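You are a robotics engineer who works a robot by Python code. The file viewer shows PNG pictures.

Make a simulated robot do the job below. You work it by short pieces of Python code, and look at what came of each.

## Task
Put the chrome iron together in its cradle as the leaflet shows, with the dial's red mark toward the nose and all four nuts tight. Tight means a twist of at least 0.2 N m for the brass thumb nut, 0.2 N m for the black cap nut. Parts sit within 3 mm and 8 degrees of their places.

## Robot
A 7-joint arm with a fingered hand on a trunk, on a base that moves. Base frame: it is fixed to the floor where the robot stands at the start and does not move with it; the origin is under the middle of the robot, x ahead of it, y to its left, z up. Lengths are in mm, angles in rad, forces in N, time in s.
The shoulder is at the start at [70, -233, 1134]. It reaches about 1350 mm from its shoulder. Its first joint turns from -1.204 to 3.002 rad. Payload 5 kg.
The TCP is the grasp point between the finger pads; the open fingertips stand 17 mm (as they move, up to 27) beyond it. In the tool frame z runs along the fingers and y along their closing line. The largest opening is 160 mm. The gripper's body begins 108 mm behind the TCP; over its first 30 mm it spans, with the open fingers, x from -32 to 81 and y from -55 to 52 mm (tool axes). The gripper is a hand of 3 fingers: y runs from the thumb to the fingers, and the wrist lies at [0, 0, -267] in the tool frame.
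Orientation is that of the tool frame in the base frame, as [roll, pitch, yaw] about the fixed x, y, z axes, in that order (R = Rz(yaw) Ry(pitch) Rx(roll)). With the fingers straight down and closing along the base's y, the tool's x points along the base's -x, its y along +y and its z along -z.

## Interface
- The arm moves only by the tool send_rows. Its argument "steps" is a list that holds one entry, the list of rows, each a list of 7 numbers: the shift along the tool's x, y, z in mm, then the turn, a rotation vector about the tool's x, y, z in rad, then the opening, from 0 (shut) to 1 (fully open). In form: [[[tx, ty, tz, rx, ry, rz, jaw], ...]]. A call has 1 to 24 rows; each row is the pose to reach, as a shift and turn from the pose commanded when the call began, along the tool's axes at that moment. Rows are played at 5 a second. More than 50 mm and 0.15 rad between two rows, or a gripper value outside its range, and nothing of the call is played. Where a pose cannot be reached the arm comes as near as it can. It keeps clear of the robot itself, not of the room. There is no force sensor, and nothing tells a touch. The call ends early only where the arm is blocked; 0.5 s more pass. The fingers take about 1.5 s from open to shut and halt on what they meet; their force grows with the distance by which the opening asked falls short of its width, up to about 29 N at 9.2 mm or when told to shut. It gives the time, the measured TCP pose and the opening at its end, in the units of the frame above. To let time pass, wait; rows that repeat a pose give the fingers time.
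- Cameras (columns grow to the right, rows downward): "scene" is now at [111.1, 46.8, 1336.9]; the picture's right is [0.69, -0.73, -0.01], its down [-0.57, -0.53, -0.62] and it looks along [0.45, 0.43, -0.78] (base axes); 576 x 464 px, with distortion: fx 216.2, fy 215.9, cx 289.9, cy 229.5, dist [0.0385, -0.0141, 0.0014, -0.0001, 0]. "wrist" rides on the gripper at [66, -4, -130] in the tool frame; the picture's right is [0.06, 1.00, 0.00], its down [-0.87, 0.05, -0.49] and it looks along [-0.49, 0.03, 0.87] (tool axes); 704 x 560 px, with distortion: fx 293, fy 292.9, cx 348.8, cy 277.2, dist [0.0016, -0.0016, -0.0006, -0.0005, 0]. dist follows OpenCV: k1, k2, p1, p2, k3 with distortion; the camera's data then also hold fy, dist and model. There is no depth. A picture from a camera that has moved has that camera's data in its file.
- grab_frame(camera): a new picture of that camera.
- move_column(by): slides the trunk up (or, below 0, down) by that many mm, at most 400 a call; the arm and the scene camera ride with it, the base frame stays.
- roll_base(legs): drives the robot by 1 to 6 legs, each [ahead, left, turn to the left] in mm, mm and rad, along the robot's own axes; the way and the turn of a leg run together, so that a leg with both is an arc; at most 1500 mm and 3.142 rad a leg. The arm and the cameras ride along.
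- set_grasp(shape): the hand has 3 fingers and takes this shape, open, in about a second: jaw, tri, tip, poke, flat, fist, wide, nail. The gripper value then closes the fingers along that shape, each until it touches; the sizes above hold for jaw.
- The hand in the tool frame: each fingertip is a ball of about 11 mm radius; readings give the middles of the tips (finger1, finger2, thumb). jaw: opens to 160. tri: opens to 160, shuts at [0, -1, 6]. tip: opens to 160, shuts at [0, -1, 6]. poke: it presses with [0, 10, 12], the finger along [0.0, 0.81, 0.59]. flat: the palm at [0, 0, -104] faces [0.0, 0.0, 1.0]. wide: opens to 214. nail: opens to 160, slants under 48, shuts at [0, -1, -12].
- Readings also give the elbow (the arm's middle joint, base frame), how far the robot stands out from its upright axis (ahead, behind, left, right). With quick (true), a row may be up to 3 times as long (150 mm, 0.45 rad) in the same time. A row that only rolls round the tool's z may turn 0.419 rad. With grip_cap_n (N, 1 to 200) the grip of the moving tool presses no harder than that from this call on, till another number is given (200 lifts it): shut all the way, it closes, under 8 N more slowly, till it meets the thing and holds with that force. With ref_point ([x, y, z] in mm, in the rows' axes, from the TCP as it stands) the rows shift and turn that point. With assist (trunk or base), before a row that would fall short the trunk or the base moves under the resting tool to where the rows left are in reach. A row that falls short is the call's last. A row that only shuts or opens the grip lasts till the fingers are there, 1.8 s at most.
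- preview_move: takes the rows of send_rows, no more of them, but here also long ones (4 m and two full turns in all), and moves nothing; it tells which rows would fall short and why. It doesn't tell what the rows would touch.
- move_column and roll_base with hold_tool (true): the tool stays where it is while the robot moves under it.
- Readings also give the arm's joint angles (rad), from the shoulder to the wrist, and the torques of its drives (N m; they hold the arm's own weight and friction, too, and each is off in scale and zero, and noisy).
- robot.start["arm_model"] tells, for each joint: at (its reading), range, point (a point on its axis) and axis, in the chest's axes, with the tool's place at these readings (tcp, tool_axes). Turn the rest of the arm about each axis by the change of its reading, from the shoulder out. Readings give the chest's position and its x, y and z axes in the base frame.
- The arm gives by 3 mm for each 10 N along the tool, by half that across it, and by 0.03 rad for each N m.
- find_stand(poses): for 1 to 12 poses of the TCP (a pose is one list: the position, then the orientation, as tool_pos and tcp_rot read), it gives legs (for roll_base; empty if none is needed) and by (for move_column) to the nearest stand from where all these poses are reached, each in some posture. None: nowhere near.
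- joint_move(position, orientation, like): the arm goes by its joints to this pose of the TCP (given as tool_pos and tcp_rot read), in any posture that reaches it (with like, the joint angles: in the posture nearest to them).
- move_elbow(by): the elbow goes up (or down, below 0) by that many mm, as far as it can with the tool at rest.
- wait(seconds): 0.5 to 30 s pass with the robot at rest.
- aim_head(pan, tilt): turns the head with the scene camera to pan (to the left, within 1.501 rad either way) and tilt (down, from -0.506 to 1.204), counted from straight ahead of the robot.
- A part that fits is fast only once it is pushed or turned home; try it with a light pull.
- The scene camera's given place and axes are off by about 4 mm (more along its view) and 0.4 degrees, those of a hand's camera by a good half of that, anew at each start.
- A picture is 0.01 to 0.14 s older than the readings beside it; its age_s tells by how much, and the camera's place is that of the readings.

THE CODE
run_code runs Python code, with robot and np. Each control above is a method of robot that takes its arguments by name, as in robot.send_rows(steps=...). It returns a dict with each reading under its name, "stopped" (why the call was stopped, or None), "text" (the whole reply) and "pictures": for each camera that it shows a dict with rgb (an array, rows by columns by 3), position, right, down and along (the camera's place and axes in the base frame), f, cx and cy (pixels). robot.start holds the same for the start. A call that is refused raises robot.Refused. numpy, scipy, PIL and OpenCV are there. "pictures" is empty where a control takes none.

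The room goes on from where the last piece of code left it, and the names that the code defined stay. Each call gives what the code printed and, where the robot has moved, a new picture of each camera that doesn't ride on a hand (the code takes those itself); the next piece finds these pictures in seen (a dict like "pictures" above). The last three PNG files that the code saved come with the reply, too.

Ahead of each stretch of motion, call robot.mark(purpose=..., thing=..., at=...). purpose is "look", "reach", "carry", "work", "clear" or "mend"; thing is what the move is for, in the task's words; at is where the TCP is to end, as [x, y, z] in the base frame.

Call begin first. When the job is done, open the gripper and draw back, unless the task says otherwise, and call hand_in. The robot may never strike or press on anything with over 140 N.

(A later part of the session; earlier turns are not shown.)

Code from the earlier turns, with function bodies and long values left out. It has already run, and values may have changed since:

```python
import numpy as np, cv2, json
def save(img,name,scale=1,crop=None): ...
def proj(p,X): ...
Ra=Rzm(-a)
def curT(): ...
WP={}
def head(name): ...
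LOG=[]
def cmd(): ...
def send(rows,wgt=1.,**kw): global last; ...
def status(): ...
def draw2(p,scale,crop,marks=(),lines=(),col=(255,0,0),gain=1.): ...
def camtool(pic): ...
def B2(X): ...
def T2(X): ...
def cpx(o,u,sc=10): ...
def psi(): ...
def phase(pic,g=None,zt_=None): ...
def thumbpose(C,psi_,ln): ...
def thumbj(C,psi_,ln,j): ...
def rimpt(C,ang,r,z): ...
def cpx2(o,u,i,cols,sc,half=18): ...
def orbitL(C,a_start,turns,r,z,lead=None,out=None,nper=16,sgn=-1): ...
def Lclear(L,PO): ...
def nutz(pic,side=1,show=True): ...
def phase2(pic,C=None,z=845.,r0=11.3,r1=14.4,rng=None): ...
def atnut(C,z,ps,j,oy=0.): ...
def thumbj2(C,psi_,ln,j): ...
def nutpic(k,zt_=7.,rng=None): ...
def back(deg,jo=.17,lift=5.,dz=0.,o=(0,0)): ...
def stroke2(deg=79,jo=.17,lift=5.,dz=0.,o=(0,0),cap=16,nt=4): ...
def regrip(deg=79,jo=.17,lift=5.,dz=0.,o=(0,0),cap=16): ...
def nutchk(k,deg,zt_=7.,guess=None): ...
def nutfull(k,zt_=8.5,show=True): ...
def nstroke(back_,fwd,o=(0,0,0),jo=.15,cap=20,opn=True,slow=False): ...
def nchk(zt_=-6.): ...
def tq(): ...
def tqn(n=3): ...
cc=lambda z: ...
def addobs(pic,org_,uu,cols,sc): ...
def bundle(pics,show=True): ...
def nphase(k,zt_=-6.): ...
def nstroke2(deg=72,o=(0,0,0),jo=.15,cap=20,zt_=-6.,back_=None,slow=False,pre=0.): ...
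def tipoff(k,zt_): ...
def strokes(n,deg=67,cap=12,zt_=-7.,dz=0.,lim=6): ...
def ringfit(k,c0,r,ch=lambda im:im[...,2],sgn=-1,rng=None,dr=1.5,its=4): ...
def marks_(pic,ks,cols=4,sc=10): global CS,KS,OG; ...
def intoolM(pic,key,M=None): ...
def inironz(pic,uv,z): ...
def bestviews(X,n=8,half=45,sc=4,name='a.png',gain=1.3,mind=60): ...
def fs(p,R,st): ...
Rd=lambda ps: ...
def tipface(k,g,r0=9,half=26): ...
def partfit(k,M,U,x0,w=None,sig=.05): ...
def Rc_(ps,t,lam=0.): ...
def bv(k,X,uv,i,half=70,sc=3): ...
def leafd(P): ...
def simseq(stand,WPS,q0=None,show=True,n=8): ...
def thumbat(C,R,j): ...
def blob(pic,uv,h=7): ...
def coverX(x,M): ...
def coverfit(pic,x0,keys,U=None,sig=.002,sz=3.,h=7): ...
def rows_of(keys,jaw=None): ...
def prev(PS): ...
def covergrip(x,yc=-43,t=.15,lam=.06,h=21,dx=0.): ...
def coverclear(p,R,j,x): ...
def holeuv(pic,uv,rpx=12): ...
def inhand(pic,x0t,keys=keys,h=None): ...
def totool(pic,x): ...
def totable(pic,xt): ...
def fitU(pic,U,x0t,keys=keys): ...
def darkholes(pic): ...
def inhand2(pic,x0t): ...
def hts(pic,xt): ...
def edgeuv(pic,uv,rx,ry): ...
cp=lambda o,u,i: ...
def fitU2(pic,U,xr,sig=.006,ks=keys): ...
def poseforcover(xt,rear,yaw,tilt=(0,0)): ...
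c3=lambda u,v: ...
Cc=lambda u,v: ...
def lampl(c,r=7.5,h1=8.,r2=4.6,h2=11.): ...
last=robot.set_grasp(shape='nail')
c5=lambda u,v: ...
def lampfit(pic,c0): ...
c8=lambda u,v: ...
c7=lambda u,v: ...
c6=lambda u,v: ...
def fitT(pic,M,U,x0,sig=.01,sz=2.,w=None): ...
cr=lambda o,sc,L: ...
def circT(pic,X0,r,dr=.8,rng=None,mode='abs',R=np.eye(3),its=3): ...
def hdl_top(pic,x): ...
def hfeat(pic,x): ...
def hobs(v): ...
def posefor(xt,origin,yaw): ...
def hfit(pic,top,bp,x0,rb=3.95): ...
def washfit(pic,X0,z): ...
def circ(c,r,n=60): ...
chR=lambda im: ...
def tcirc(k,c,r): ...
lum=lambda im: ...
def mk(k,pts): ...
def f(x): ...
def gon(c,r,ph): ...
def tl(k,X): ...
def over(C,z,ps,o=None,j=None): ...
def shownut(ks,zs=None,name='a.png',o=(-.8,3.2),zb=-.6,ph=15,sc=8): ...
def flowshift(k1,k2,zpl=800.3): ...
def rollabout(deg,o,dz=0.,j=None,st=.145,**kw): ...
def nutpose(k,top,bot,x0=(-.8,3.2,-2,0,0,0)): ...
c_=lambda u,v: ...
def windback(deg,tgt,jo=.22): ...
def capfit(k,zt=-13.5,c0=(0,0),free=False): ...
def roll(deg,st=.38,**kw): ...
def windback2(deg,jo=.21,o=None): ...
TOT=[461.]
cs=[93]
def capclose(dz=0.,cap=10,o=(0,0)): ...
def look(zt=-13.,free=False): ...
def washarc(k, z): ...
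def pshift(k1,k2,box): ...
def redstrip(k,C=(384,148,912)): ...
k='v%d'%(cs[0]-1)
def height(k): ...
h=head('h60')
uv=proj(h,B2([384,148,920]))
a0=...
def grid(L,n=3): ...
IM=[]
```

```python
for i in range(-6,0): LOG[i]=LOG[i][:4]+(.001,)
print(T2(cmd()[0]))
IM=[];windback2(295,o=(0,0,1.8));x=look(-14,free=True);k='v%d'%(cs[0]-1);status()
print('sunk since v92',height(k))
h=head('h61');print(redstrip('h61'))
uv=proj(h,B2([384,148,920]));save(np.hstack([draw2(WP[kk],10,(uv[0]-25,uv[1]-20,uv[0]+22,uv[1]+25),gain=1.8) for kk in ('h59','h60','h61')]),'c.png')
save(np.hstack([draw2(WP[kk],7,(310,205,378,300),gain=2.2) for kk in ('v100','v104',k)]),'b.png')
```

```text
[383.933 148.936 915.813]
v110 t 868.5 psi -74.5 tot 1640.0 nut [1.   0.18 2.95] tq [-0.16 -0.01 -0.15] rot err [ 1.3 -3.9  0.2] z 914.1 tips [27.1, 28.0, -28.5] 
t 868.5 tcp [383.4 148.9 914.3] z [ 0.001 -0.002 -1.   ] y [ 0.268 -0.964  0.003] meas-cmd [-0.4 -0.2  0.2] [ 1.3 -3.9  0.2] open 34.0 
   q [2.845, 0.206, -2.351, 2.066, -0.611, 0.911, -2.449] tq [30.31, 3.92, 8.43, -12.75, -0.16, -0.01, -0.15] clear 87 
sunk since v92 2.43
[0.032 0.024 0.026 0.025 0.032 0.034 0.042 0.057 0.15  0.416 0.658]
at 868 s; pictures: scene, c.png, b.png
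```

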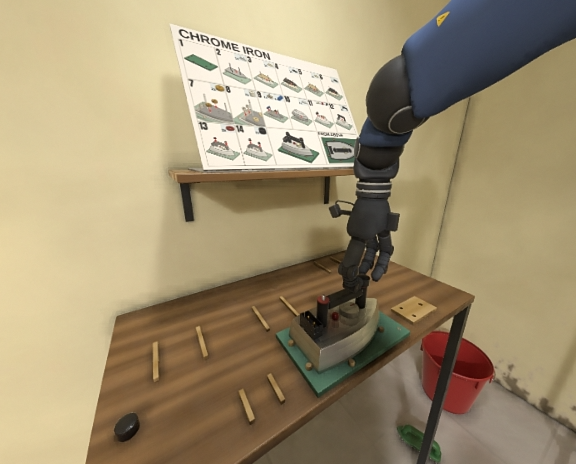

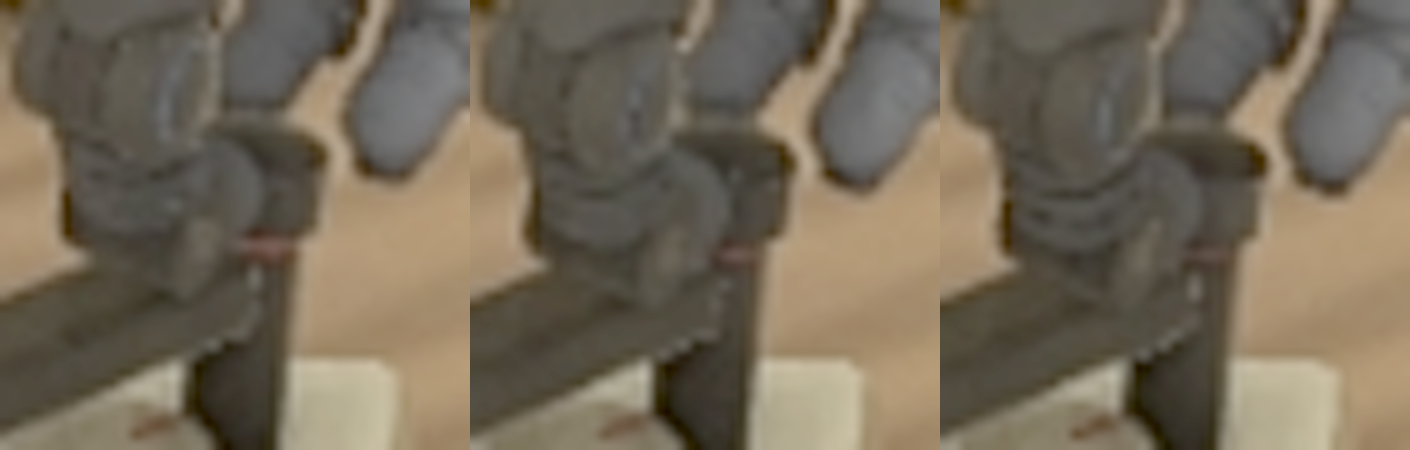

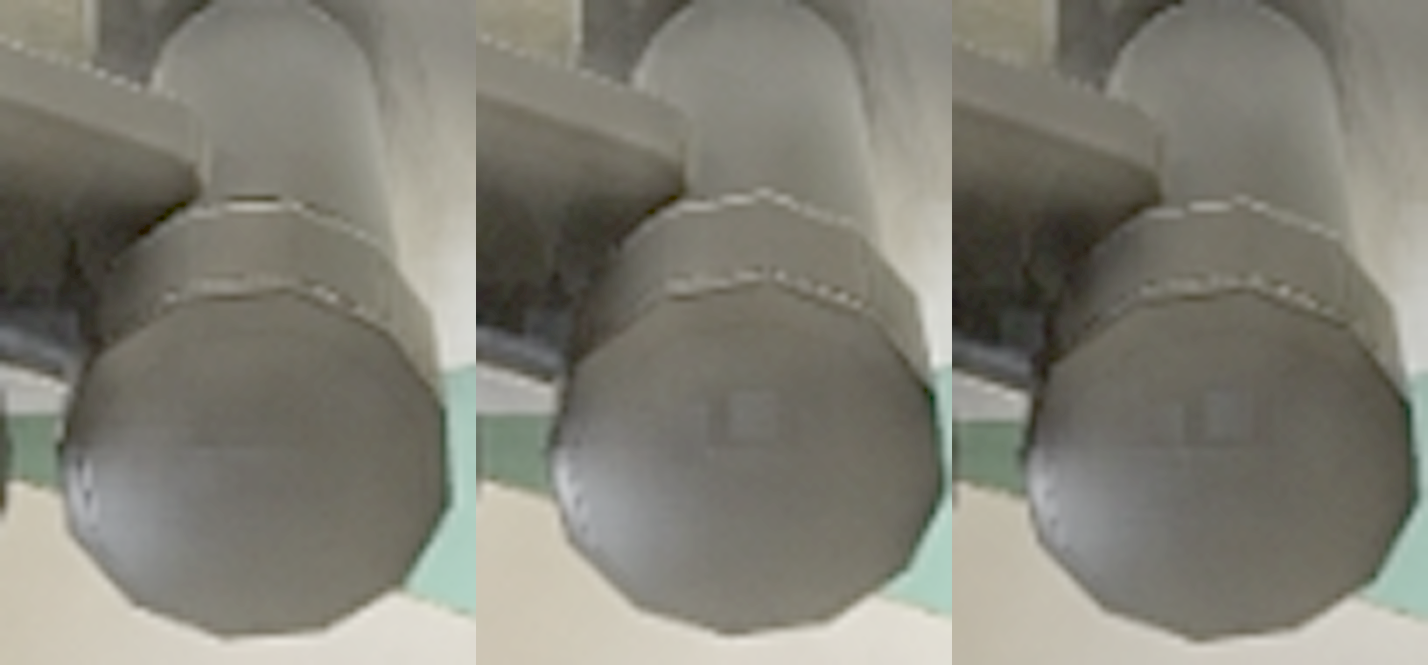

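```python
IM=[]
send([[0,0,0,0,0,-.1,.14],[0,0,0,0,0,-.12,.05],[0,0,0,0,0,-.12,.05]],wgt=.3,grip_cap_n=14)
a0=look(-14.)
for d in (75,75,75,75):
    roll(d);TOT[0]+=d;a1=look(-14.);print('   meas z %.1f'%T2(curT()[0])[2],last['joint torques'])
    if tq()[2]>.12 or abs((a1[2]-a0[2]+15)%30-15)>7:break
    a0=a1
save(grid(IM),'a.png')
```

```text
v111 t 869.5 psi -67.9 tot 1640.0 nut [-0.29  1.95 13.2 ] tq [-0.41 -0.85 -0.01] rot err [ 4.4 -6.  -5.2] z 914.5 tips [17.7, 19.2, -22.0] 
v112 t 871.9 psi -142.4 tot 1715.0 nut [ 2.56  2.49 11.8 ] tq [-0.19  4.04  0.08] rot err [ 1.9 -0.1  5.8] z 914.8 tips [11.5, 21.0, -19.7] 
   meas z 914.8 [35.21, -1.99, 14.14, -4.53, -0.19, 4.04, 0.08]
v113 t 873.3 psi 142.4 tot 1790.0 nut [-2.07  1.87  9.84] tq [4.26 2.01 0.06] rot err [ 2.7 -0.2  2. ] z 914.9 tips [10.8, 20.2, -19.7] 
   meas z 916.1 [34.81, -6.03, 19.67, -8.65, 4.26, 2.01, 0.06]
v114 t 874.8 psi 67.2 tot 1865.0 nut [-1.96  2.58  0.99] tq [ 2.52 -2.48 -0.02] rot err [ 2.5 -4.8 -1.1] z 915.1 tips [7.1, 21.2, -19.7] 
   meas z 917.4 [31.7, -3.36, 13.03, -13.04, 2.52, -2.48, -0.02]
at 875 s; pictures: scene, a.png
```

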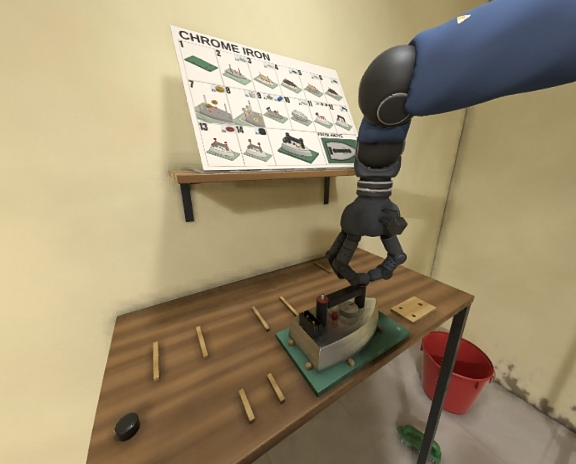

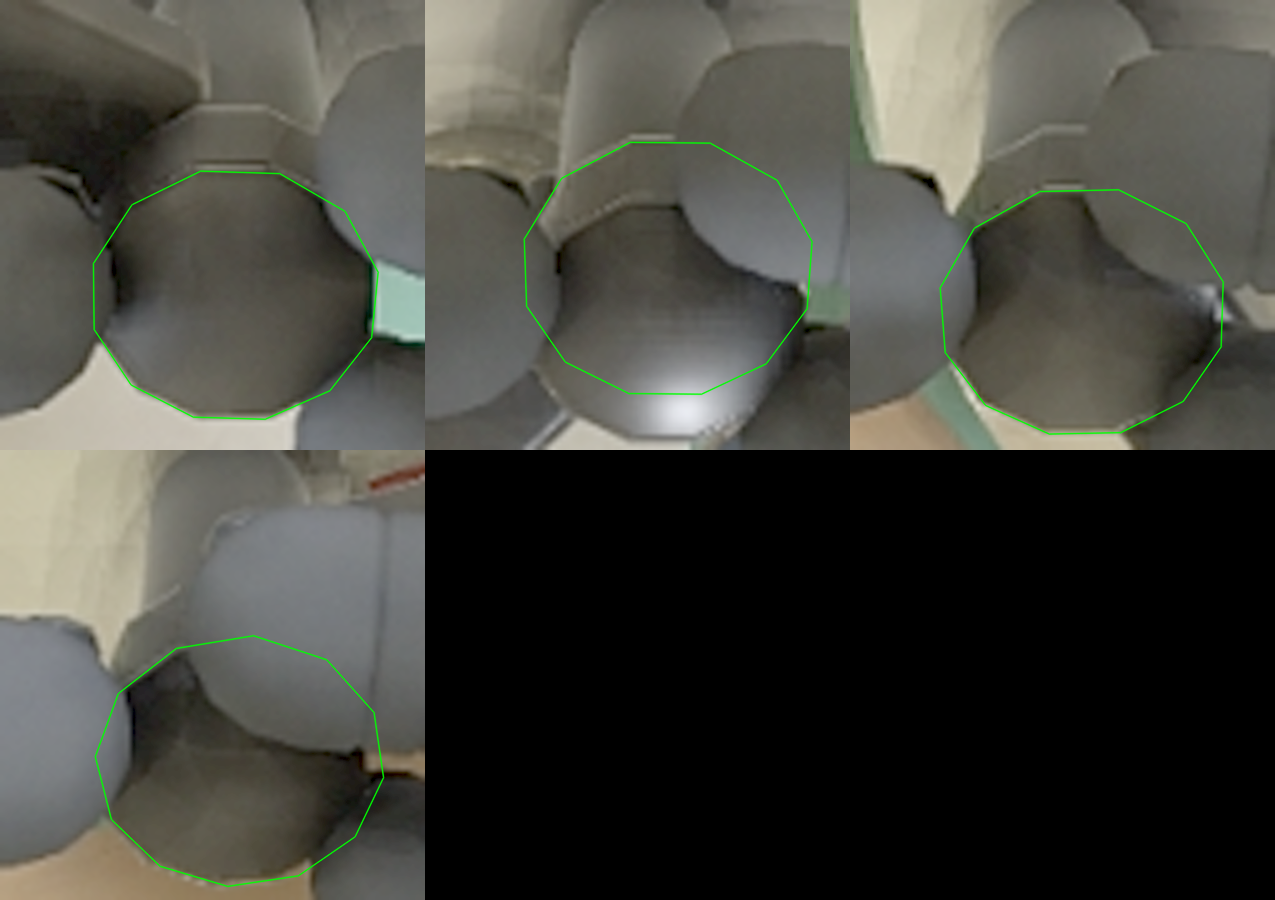

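```python
for i in range(-4,0): LOG[i]=LOG[i][:4]+(.001,)
IM=[];send([[0,0,0,0,0,0,.21]],wgt=1.,grip_cap_n=200);status()
x=look(-14,free=True);k='v%d'%(cs[0]-1)
h=head('h62');print('iron shift px',pshift('h58','h62',(290,335,375,395)),'cradle',pshift('h58','h62',(380,310,440,350)))
save(np.hstack([draw2(WP[k],7,(300,200,395,305),gain=2.),draw2(camtool(k),7,(300,200,395,305),lines=[tl(k,gon([x[0],x[1],-14],13.45,x[2]))],col=(0,255,0),gain=2.)]),'a.png')
uv=proj(h,B2([384,148,920]));save(draw2(h,8,(uv[0]-85,uv[1]-35,uv[0]+55,uv[1]+115),gain=1.6),'c.png')
```

```text
t 876.2 tcp [384.4 149.5 914.3] z [ 0.001 -0.005 -1.   ] y [ 0.387  0.922 -0.005] meas-cmd [ 0.4  0.6 -0.4] [-1.  -0.5 -0.5] open 35.0 
   q [2.525, 0.377, -1.909, 2.033, -1.199, 0.798, 1.201] tq [37.29, 0.41, 14.59, -11.42, -0.06, 0.06, -0.1] clear 100 
v115 t 876.2 psi 67.2 tot 1865.0 nut [ 0.22 -0.38  2.66] tq [-0.06  0.06 -0.1 ] rot err [-1.  -0.5 -0.5] z 914.7 tips [28.9, 27.0, -29.0] 
iron shift px [0.17 0.07] cradle [0.43 0.15]
at 877 s; pictures: scene, a.png, c.png
```

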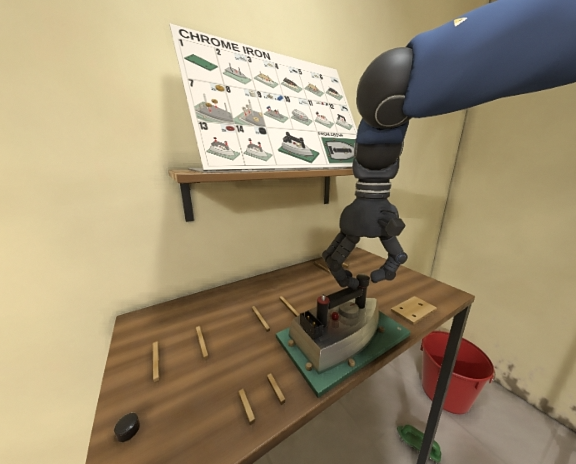

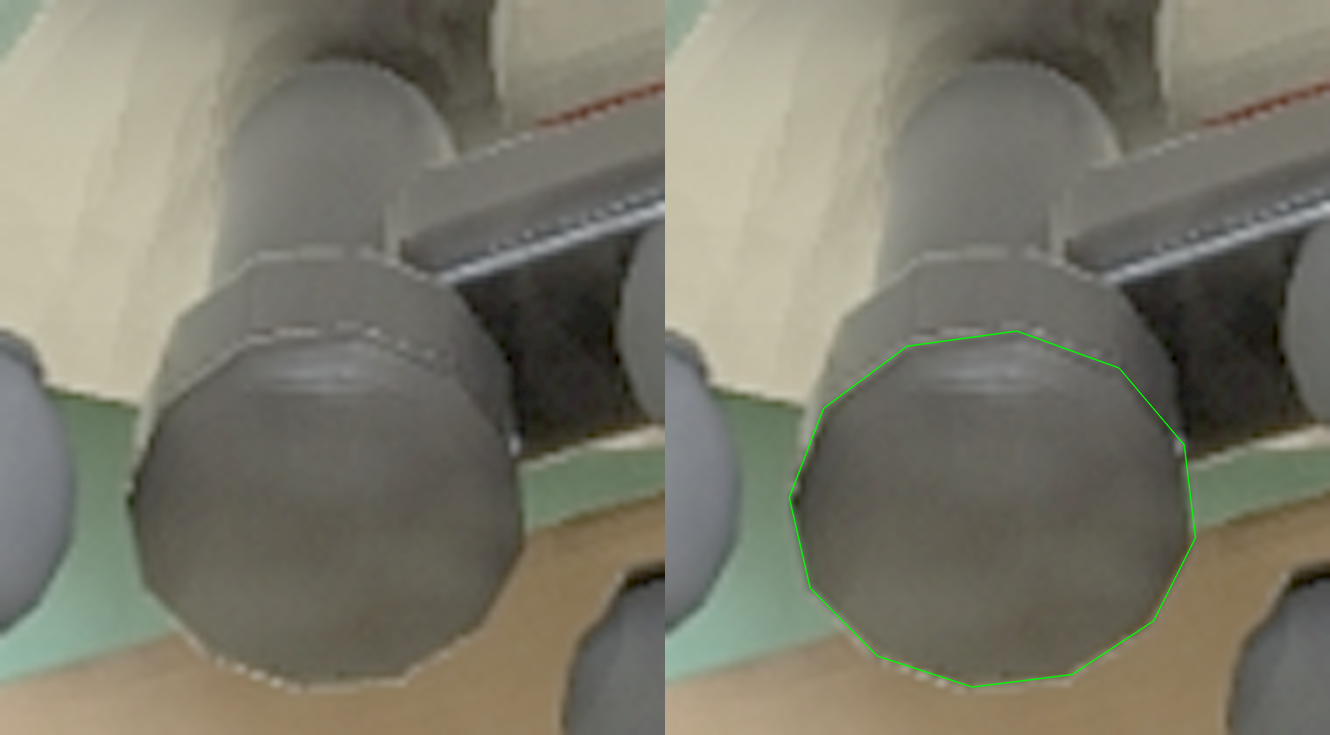

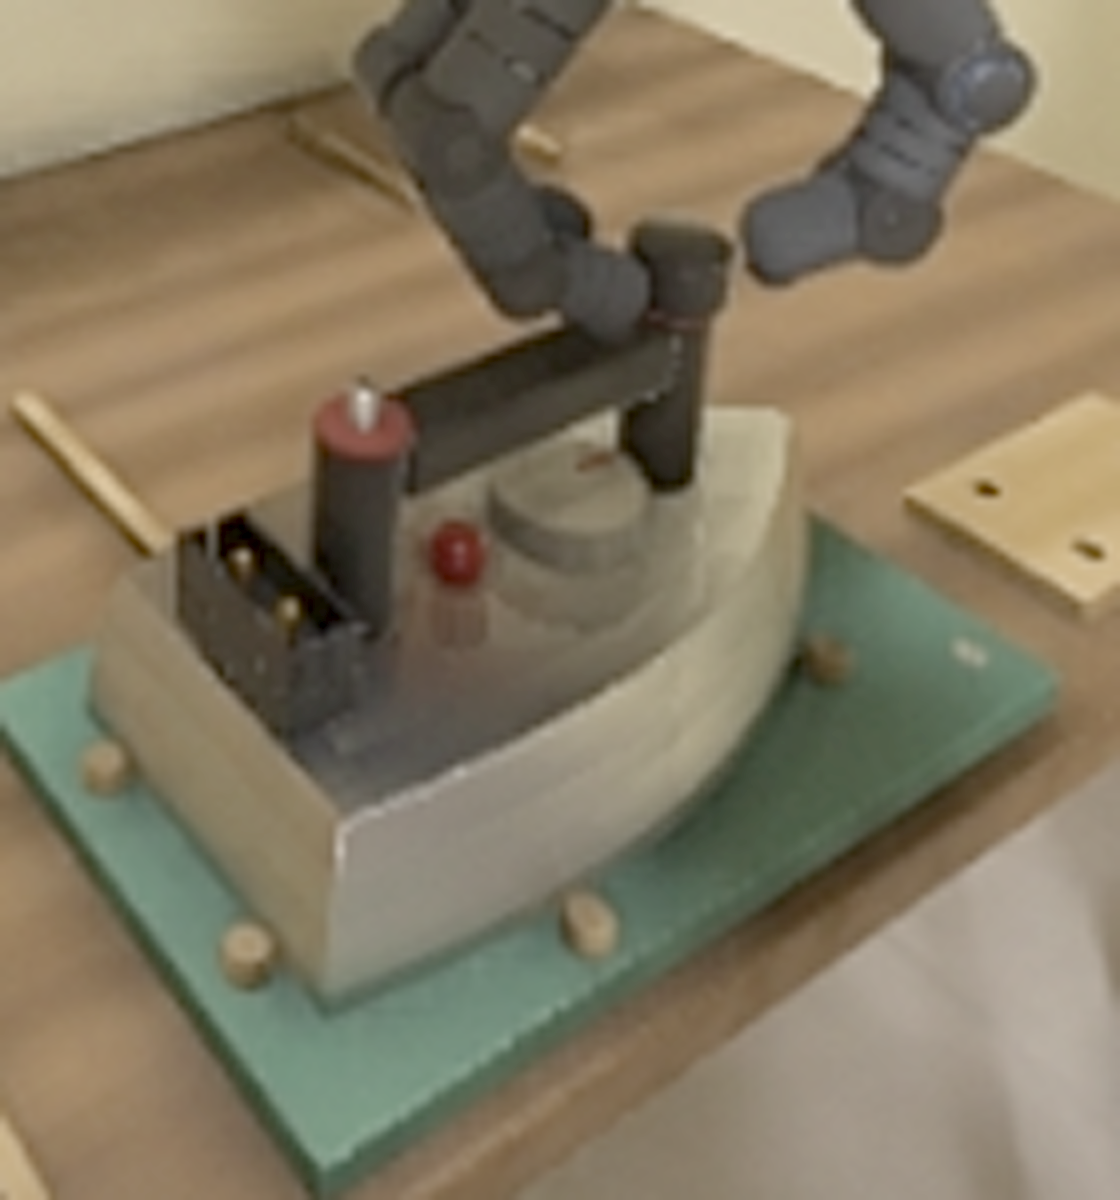

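```python
ks=[k for k in WP if k[0]=='s' and len(k)>2][-8:]
allk=list(WP);i=allk.index(ks[-1]);ks=allk[i-3:i+5]
for k in ks:
    if 'tp' in WP[k]: print(k,T2(WP[k]['tp']).round(1),WP[k]['tips'].tolist())
save(grid([draw2(WP[k],4,(295,200,405,310),gain=1.5) for k in ks if WP[k]['rgb'].shape[1]==704],4),'a.png')
```

```text
s56 [356.2 223.8 837.6] [[15.7, 24.3, -12.2], [-15.3, 24.0, -12.1], [0.4, -26.3, -13.3]]
s57 [357.  224.6 839.9] [[14.9, 23.1, -11.8], [-15.2, 22.9, -11.8], [-0.2, -24.7, -13.4]]
s58 [357.1 223.5 840. ] [[14.6, 16.6, -12.1], [-14.8, 14.1, -11.5], [-0.4, -18.8, -13.5]]
s59 [356.3 225.  838.2] [[15.0, 24.2, -10.7], [-14.8, 24.2, -11.7], [0.5, -26.0, -13.6]]
b1 [371.  555.4 826.1] [[14.7, 18.0, -11.8], [-14.6, 18.9, -11.3], [0.4, -20.5, -13.0]]
b2 [372.4 556.  801.2] [[14.7, 18.0, -11.8], [-14.6, 18.9, -11.3], [0.4, -20.5, -13.0]]
b3 [372.1 556.1 800. ] [[14.2, 9.4, -11.7], [-15.2, 8.1, -12.0], [0.4, -11.2, -14.0]]
b4 [372.2 557.2 806.7] [[14.2, 9.4, -11.7], [-15.2, 8.1, -12.0], [0.4, -11.2, -14.0]]
at 877 s; pictures: a.png
```

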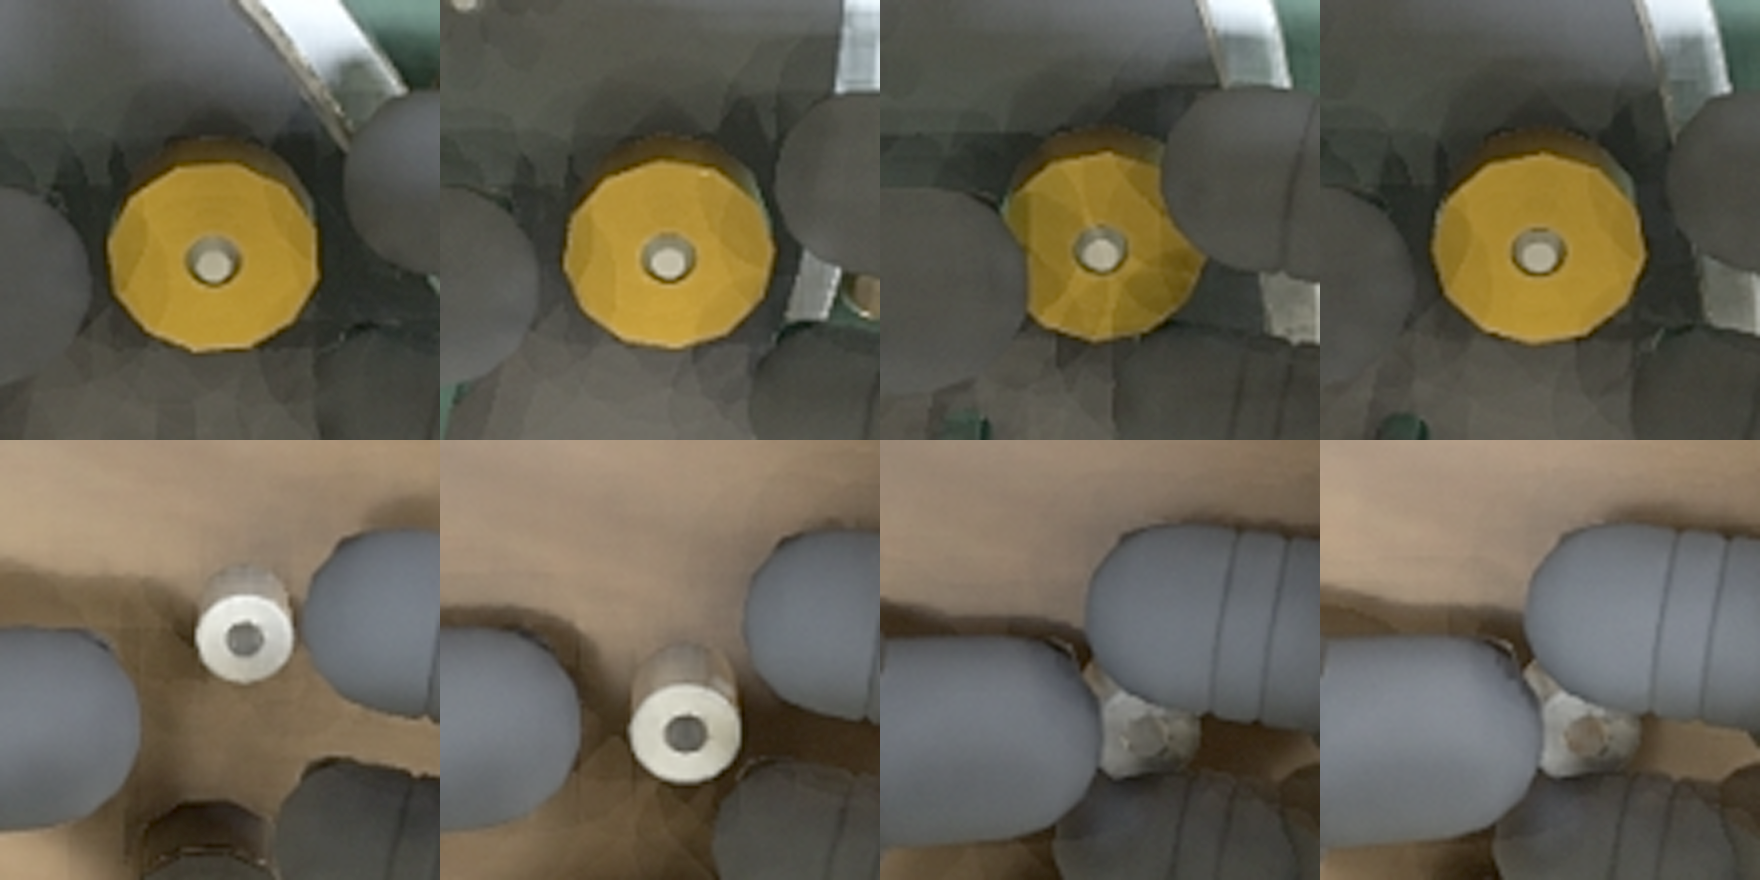

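```python
IM=[]
send([[0,-.8,-4,0,0,-.1,.19],[0,-.8,-6.8,0,0,-.19,.15],[0,-.8,-6.8,0,0,-.19,0.],[0,-.8,-6.8,0,0,-.19,0.]],wgt=.05,grip_cap_n=200);status()
a0=look(-7.)
send([[0,0,0,0,0,u,0.] for u in (.08,.18,.28,.36)],wgt=.01);status()
a1=look(-7.)
save(np.hstack([draw2(WP['v%d'%(cs[0]-i)],7,(300,200,395,305),gain=2.) for i in (2,1)]),'a.png')
```

```text
t 879.5 tcp [385.5 147.3 922.3] z [-0.002 -0.007 -1.   ] y [ 0.207  0.978 -0.008] meas-cmd [ 1.8 -0.9  0.8] [-3.   2.1 -1.4] open 13.8 
   q [2.543, 0.37, -1.922, 2.021, -1.199, 0.813, 1.0] tq [34.65, -1.21, 13.83, -9.48, 0.49, 0.52, 0.01] clear 99 
v116 t 879.5 psi 78.1 tot 1865.0 nut [ 1.65  0.84 12.4 ] tq [0.49 0.52 0.01] rot err [-3.   2.1 -1.4] z 921.5 tips [17.1, 16.5, -19.9] 
t 880.7 tcp [382.7 148.2 922.7] z [ 0.004 -0.01  -1.   ] y [ 0.531  0.847 -0.007] meas-cmd [-1.  -0.1  1.2] [-5.9 -3.5  7.7] open 13.1 
   q [2.52, 0.38, -1.888, 2.023, -1.234, 0.801, 1.344] tq [35.09, 0.66, 13.04, -11.75, 0.25, -0.74, 0.02] clear 102 
v117 t 880.7 psi 57.9 tot 1865.0 nut [0.47 0.74 0.07] tq [ 0.25 -0.74  0.02] rot err [-5.9 -3.5  7.7] z 921.5 tips [14.8, 17.8, -19.9]
at 881 s; pictures: scene, a.png
```

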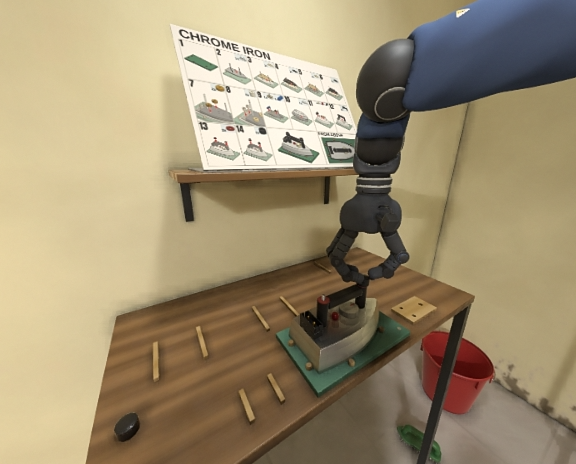

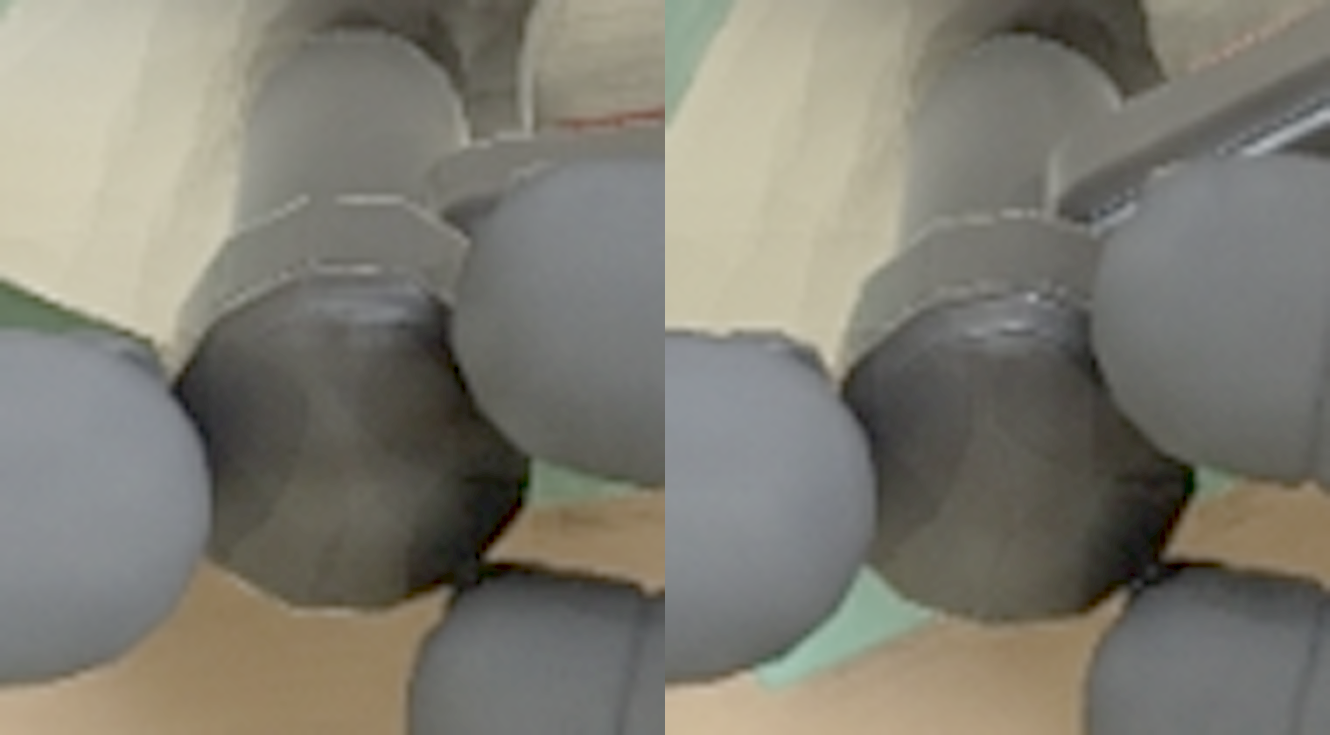

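```python
send([[0,0,0,0,0,u,0.] for u in (.08,.18,.28,.36)],wgt=.01);status()
a1=look(-7.)
rr=[robot.grab_frame(camera='wrist') for _ in range(4)];print([r.get('joint torques') for r in rr])
save(np.hstack([draw2(WP['v%d'%(cs[0]-i)],7,(300,200,395,305),gain=2.) for i in (2,1)]),'a.png')
```

```text
t 881.8 tcp [381.  149.1 922.2] z [ 0.001 -0.011 -1.   ] y [ 0.792  0.61  -0.006] meas-cmd [-2.6  0.8  0.6] [-6.2 -0.3 12.6] open 12.2 
   q [2.539, 0.374, -1.913, 2.028, -1.203, 0.808, 1.714] tq [34.06, 1.17, 11.18, -13.18, 0.01, -2.3, 0.06] clear 104 
v118 t 881.8 psi 37.6 tot 1865.0 nut [-1.57  1.22 14.6 ] tq [ 0.01 -2.3   0.06] rot err [-6.2 -0.3 12.6] z 921.6 tips [12.9, 18.9, -19.9] 
[None, None, None, None]
at 882 s; pictures: scene, a.png
```

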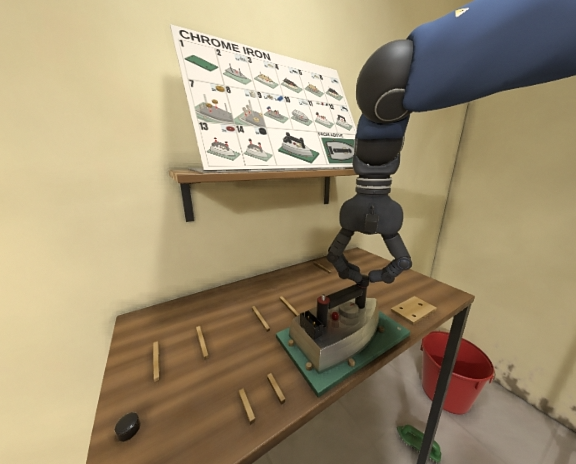

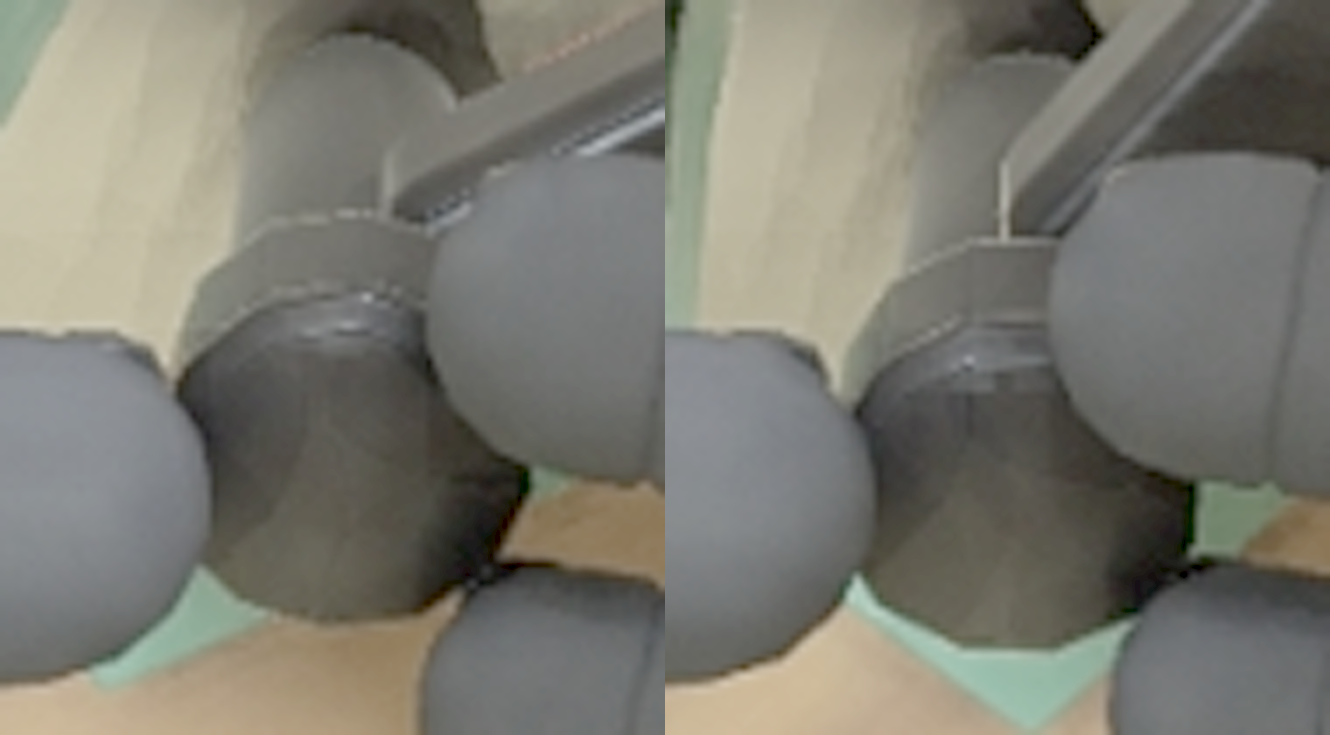

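```python
def tqs(n=4):
    global last
    out=[]
    for i in range(n):
        last=robot.wait(seconds=.5);out.append(last['joint torques'][4:])
    out=np.array(out);print(out[:,2],'mean',out.mean(0).round(2));return out
tqs(5);status();print(last['fingertips'])
```

```text
[ 0.16  0.12  0.21  0.1  -0.02] mean [ 0.2  -2.05  0.11]
t 884.4 tcp [381.  149.1 922.2] z [-0.    -0.013 -1.   ] y [ 0.797  0.604 -0.008] meas-cmd [-2.6  0.8  0.6] [-8.2  0.7  5.6] open 12.2 
   q [2.539, 0.374, -1.913, 2.028, -1.203, 0.808, 1.719] tq [34.23, 0.75, 11.38, -13.23, 0.2, -2.04, -0.02] clear 104 
[[15.3, 12.9, -12.8], [-14.4, 18.9, -10.9], [-0.3, -19.9, -14.0]]
at 884 s; pictures: scene
```

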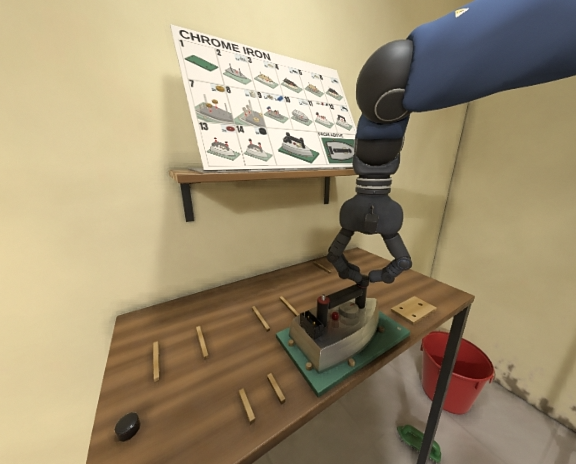

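```python
for i in range(-8,0): LOG[i]=LOG[i][:4]+(.001,)
IM=[]
send([[0,0,0,0,0,0,.2],[0,0,3,0,0,.14,.2],[0,0,6,0,0,.28,.2],[0,0,7.6,0,0,.4,.2]],wgt=.5,grip_cap_n=200);status()
x=look(-14,free=True);print('world vertex %.1f'%((psi()+90-x[2])%30))
send([[0,0,0,0,0,0,0.],[0,0,0,0,0,0,0.]],wgt=.01);status()
x=look(-14);print('world vertex %.1f'%((psi()+90-x[2])%30))
send([[0,0,0,0,0,u,0.] for u in (.12,.3,.42)],wgt=.001);status()
x=look(-14);print('world vertex %.1f'%((psi()+90-x[2])%30));tqs(3)
save(grid(IM),'a.png')
```

```text
t 886.5 tcp [383.4 148.3 912.6] z [-0.003 -0.004 -1.   ] y [ 0.97   0.242 -0.004] meas-cmd [ 0.2  0.6 -1.5] [-0.5  2.2 -0. ] open 32.5 
   q [2.505, 0.382, -1.885, 2.03, -1.23, 0.789, 2.122] tq [37.32, 1.5, 13.54, -11.47, 0.01, -0.05, -0.02] clear 100 
v119 t 886.5 psi 14.0 tot 1865.0 nut [-0.32  0.6  21.92] tq [ 0.01 -0.05 -0.02] rot err [-0.5  2.2 -0. ] z 914.1 tips [27.2, 26.1, -29.3] 
world vertex 22.1
t 888.0 tcp [383.7 148.4 912.2] z [-0.    -0.002 -1.   ] y [ 0.97   0.243 -0.001] meas-cmd [ 0.5  0.6 -1.9] [ 1.2 -0.1  0.7] open 15.2 
   q [2.503, 0.384, -1.883, 2.032, -1.229, 0.787, 2.122] tq [36.29, 1.29, 14.05, -10.05, -0.46, 0.25, -0.02] clear 101 
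v120 t 888.0 psi 14.0 tot 1865.0 nut [-0.66  0.6  18.2 ] tq [-0.46  0.25 -0.02] rot err [ 1.2 -0.1  0.7] z 914.1 tips [15.9, 16.1, -21.8] 
world vertex 25.9
t 889.2 tcp [381.6 148.5 913.1] z [ 0.007 -0.008 -1.   ] y [ 0.986 -0.168  0.009] meas-cmd [-1.4  0.7 -0.8] [-5.1 -7.6  6.7] open 13.2 
   q [2.524, 0.38, -1.908, 2.039, -1.197, 0.789, 2.546] tq [36.16, 1.4, 12.18, -12.07, -1.06, -0.33, 0.27] clear 104 
v121 t 889.2 psi -9.7 tot 1865.0 nut [-3.26  0.35 25.4 ] tq [-1.06 -0.33  0.27] rot err [-5.1 -7.6  6.7] z 913.9 tips [11.0, 18.0, -21.8] 
world vertex 24.9
[0.08 0.14 0.1 ] mean [-0.52 -0.72  0.11]
at 891 s; pictures: scene, a.png
```

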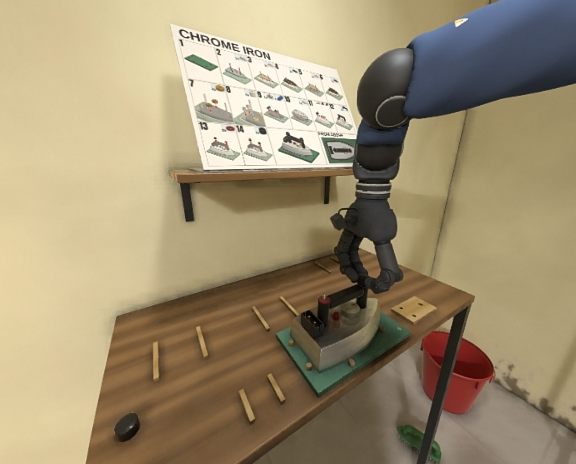

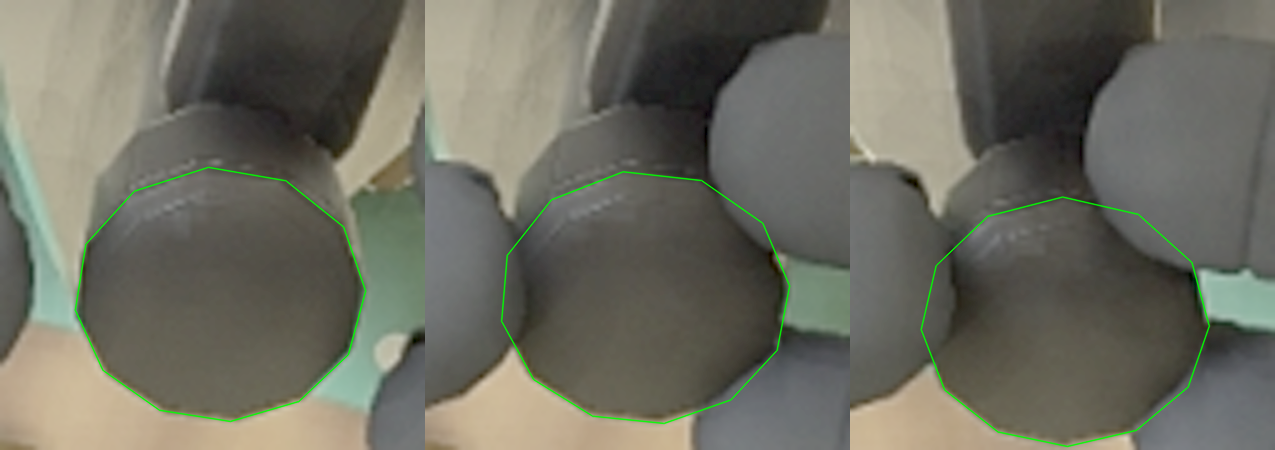

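```python
robot.mark(purpose='clear',thing='black cap nut',at=B2([383.5,150,945]).tolist())
IM=[];send([[0,0,0,0,0,0,.23]],wgt=1.,grip_cap_n=200);status()
x=look(-14,free=True);print('world vertex %.1f'%((psi()+90-x[2])%30))
h=head('h63');print('iron shift px',pshift('h58','h63',(290,335,375,395)),'cradle',pshift('h58','h63',(380,310,440,350)),'handle',pshift('h58','h63',(305,295,345,330)),'sticks',pshift('h58','h63',(140,320,290,425)))
save(IM[0],'a.png')
C2=np.array([415.5,568.5])
top2=None
for k in ('b2','t2'):
    P=WP[k];c=(B2([416.4,569.3,815])-P['tp'])@P['tR'];x,im=capfit(k,c[2],c[:2],True);R_=Ra.T@P['tR'];ps_=np.degrees(np.arctan2(R_[1,1],R_[0,1]))
    print(k,T2(P['tp']+P['tR']@[x[0],x[1],c[2]]).round(1),'world vertex',(ps_+90-x[2])%30)
P=WP['t2'];c=(B2([408,461.4,815])-P['tp'])@P['tR'];x,im=capfit('t2',c[2],c[:2],True);print(T2(P['tp']+P['tR']@[x[0],x[1],c[2]]).round(1),(ps_+90-x[2])%30)
```

```text
t 892.5 tcp [382.  148.  913.1] z [-0.002 -0.002 -1.   ] y [ 0.985 -0.171 -0.002] meas-cmd [-0.4  0.1 -0.2] [0.6 0.6 1.5] open 37.4 
   q [2.522, 0.377, -1.909, 2.033, -1.199, 0.798, 2.546] tq [36.93, 0.25, 13.97, -10.76, 0.0, -0.05, -0.05] clear 102 
v122 t 892.5 psi -9.8 tot 1865.0 nut [-2.71 -0.16 26.29] tq [ 0.   -0.05 -0.05] rot err [0.6 0.6 1.5] z 913.3 tips [29.0, 28.6, -30.9] 
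world vertex 23.9
iron shift px [0.35 0.03] cradle [0.38 0.14] handle [ 0.88 -0.43] sticks [0.1  0.04]
b2 [418.  570.8 815. ] world vertex 8.324413862624652
t2 [416.6 571.9 815. ] world vertex 9.234051813751677
[408.2 462.7 815. ] 20.71488032437844
at 892 s; pictures: scene, a.png
```

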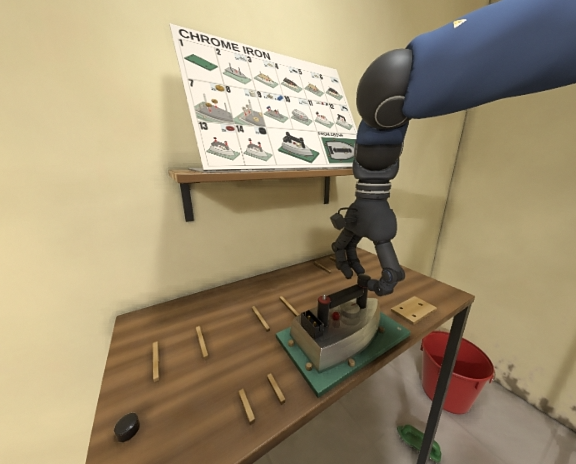

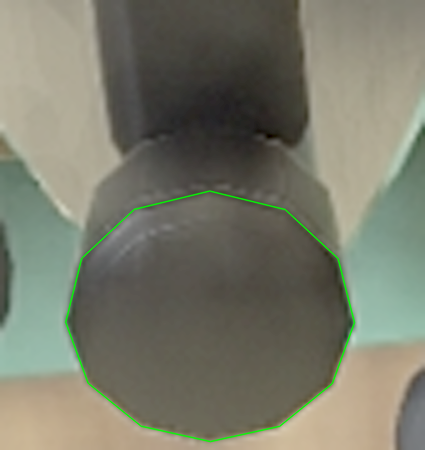

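```python
save(np.hstack([draw2(WP[k],1.3,(100,0,620,460),gain=1.4) for k in ('v119','v122')]),'a.png')
save(np.hstack([draw2(WP[k],4,(270,270,445,405),gain=1.4) for k in ('h57','h63')]),'b.png')
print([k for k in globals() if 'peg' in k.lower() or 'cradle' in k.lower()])
```

```text
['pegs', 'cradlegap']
at 892 s; pictures: a.png, b.png
```

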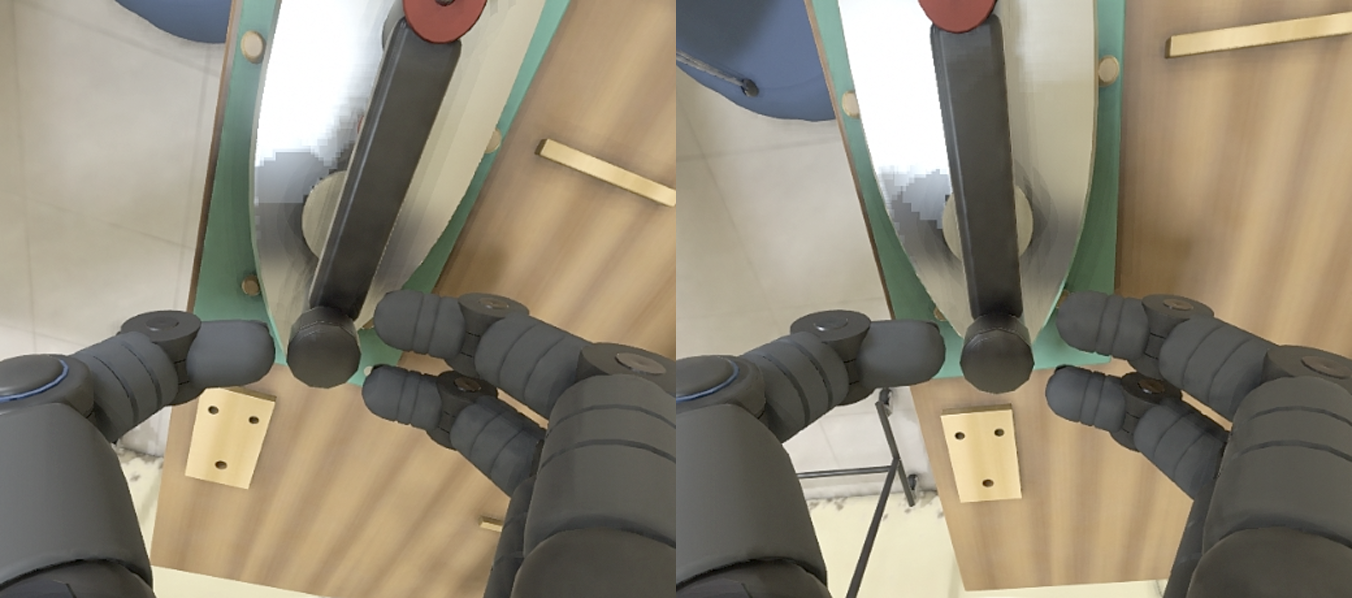

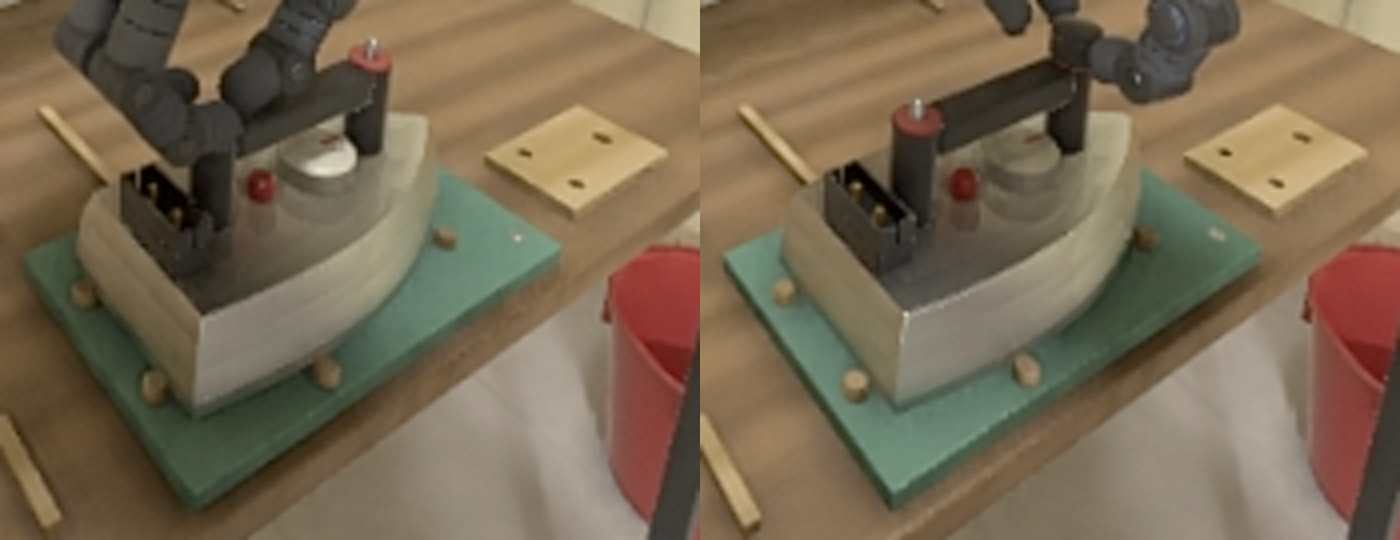

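```python
L=[]
for k,p in WP.items():
    if 'tp' not in p or p['rgb'].shape[1]!=704 or k[0] not in 'gkaemp': continue
    X=B2(np.array([[384,300,815],[330,230,815],[438,230,815],[350,135,815],[418,135,815.]]));v=X-p['position']
    if (v@p['along']).min()<30: continue
    uv=proj(p,X)
    ok=((uv[:,0]>5)&(uv[:,0]<700)&(uv[:,1]>5)&(uv[:,1]<450)).sum()
    if ok>=4: L.append((k,ok,int(np.linalg.norm(v,axis=1).mean())))
print(L)
ims=[]
for k,_,_ in L[:24]:
    im=cv2.resize(WP[k]['rgb'],(352,280));cv2.putText(im,k,(3,18),0,.6,(255,255,0),2);ims.append(im)
save(grid(ims,5),'a.png')
```

```text
[('a1', np.int64(4), 309), ('a14', np.int64(5), 292), ('a15', np.int64(5), 274), ('a16', np.int64(5), 261), ('a17', np.int64(5), 184), ('a18', np.int64(5), 207), ('a19', np.int64(5), 203), ('a20', np.int64(5), 204), ('a21', np.int64(5), 205), ('a22', np.int64(5), 205), ('e7', np.int64(5), 239), ('e8', np.int64(5), 223), ('e9', np.int64(5), 249), ('m9', np.int64(5), 275), ('m10', np.int64(5), 187), ('m11', np.int64(5), 180), ('m12', np.int64(4), 180), ('m13', np.int64(5), 209), ('m14', np.int64(4), 198), ('m15', np.int64(4), 198), ('m16', np.int64(5), 215), ('m17', np.int64(5), 275), ('m18', np.int64(5), 271), ('m19', np.int64(5), 259), ('m20', np.int64(5), 204), ('m21', np.int64(5), 184), ('m22', np.int64(5), 196), ('p30', np.int64(5), 281), ('p31', np.int64(5), 258), ('p32', np.int64(4), 187), ('p33', np.int64(4), 185), ('p34', np.int64(5), 207)]
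at 892 s; pictures: a.png
```

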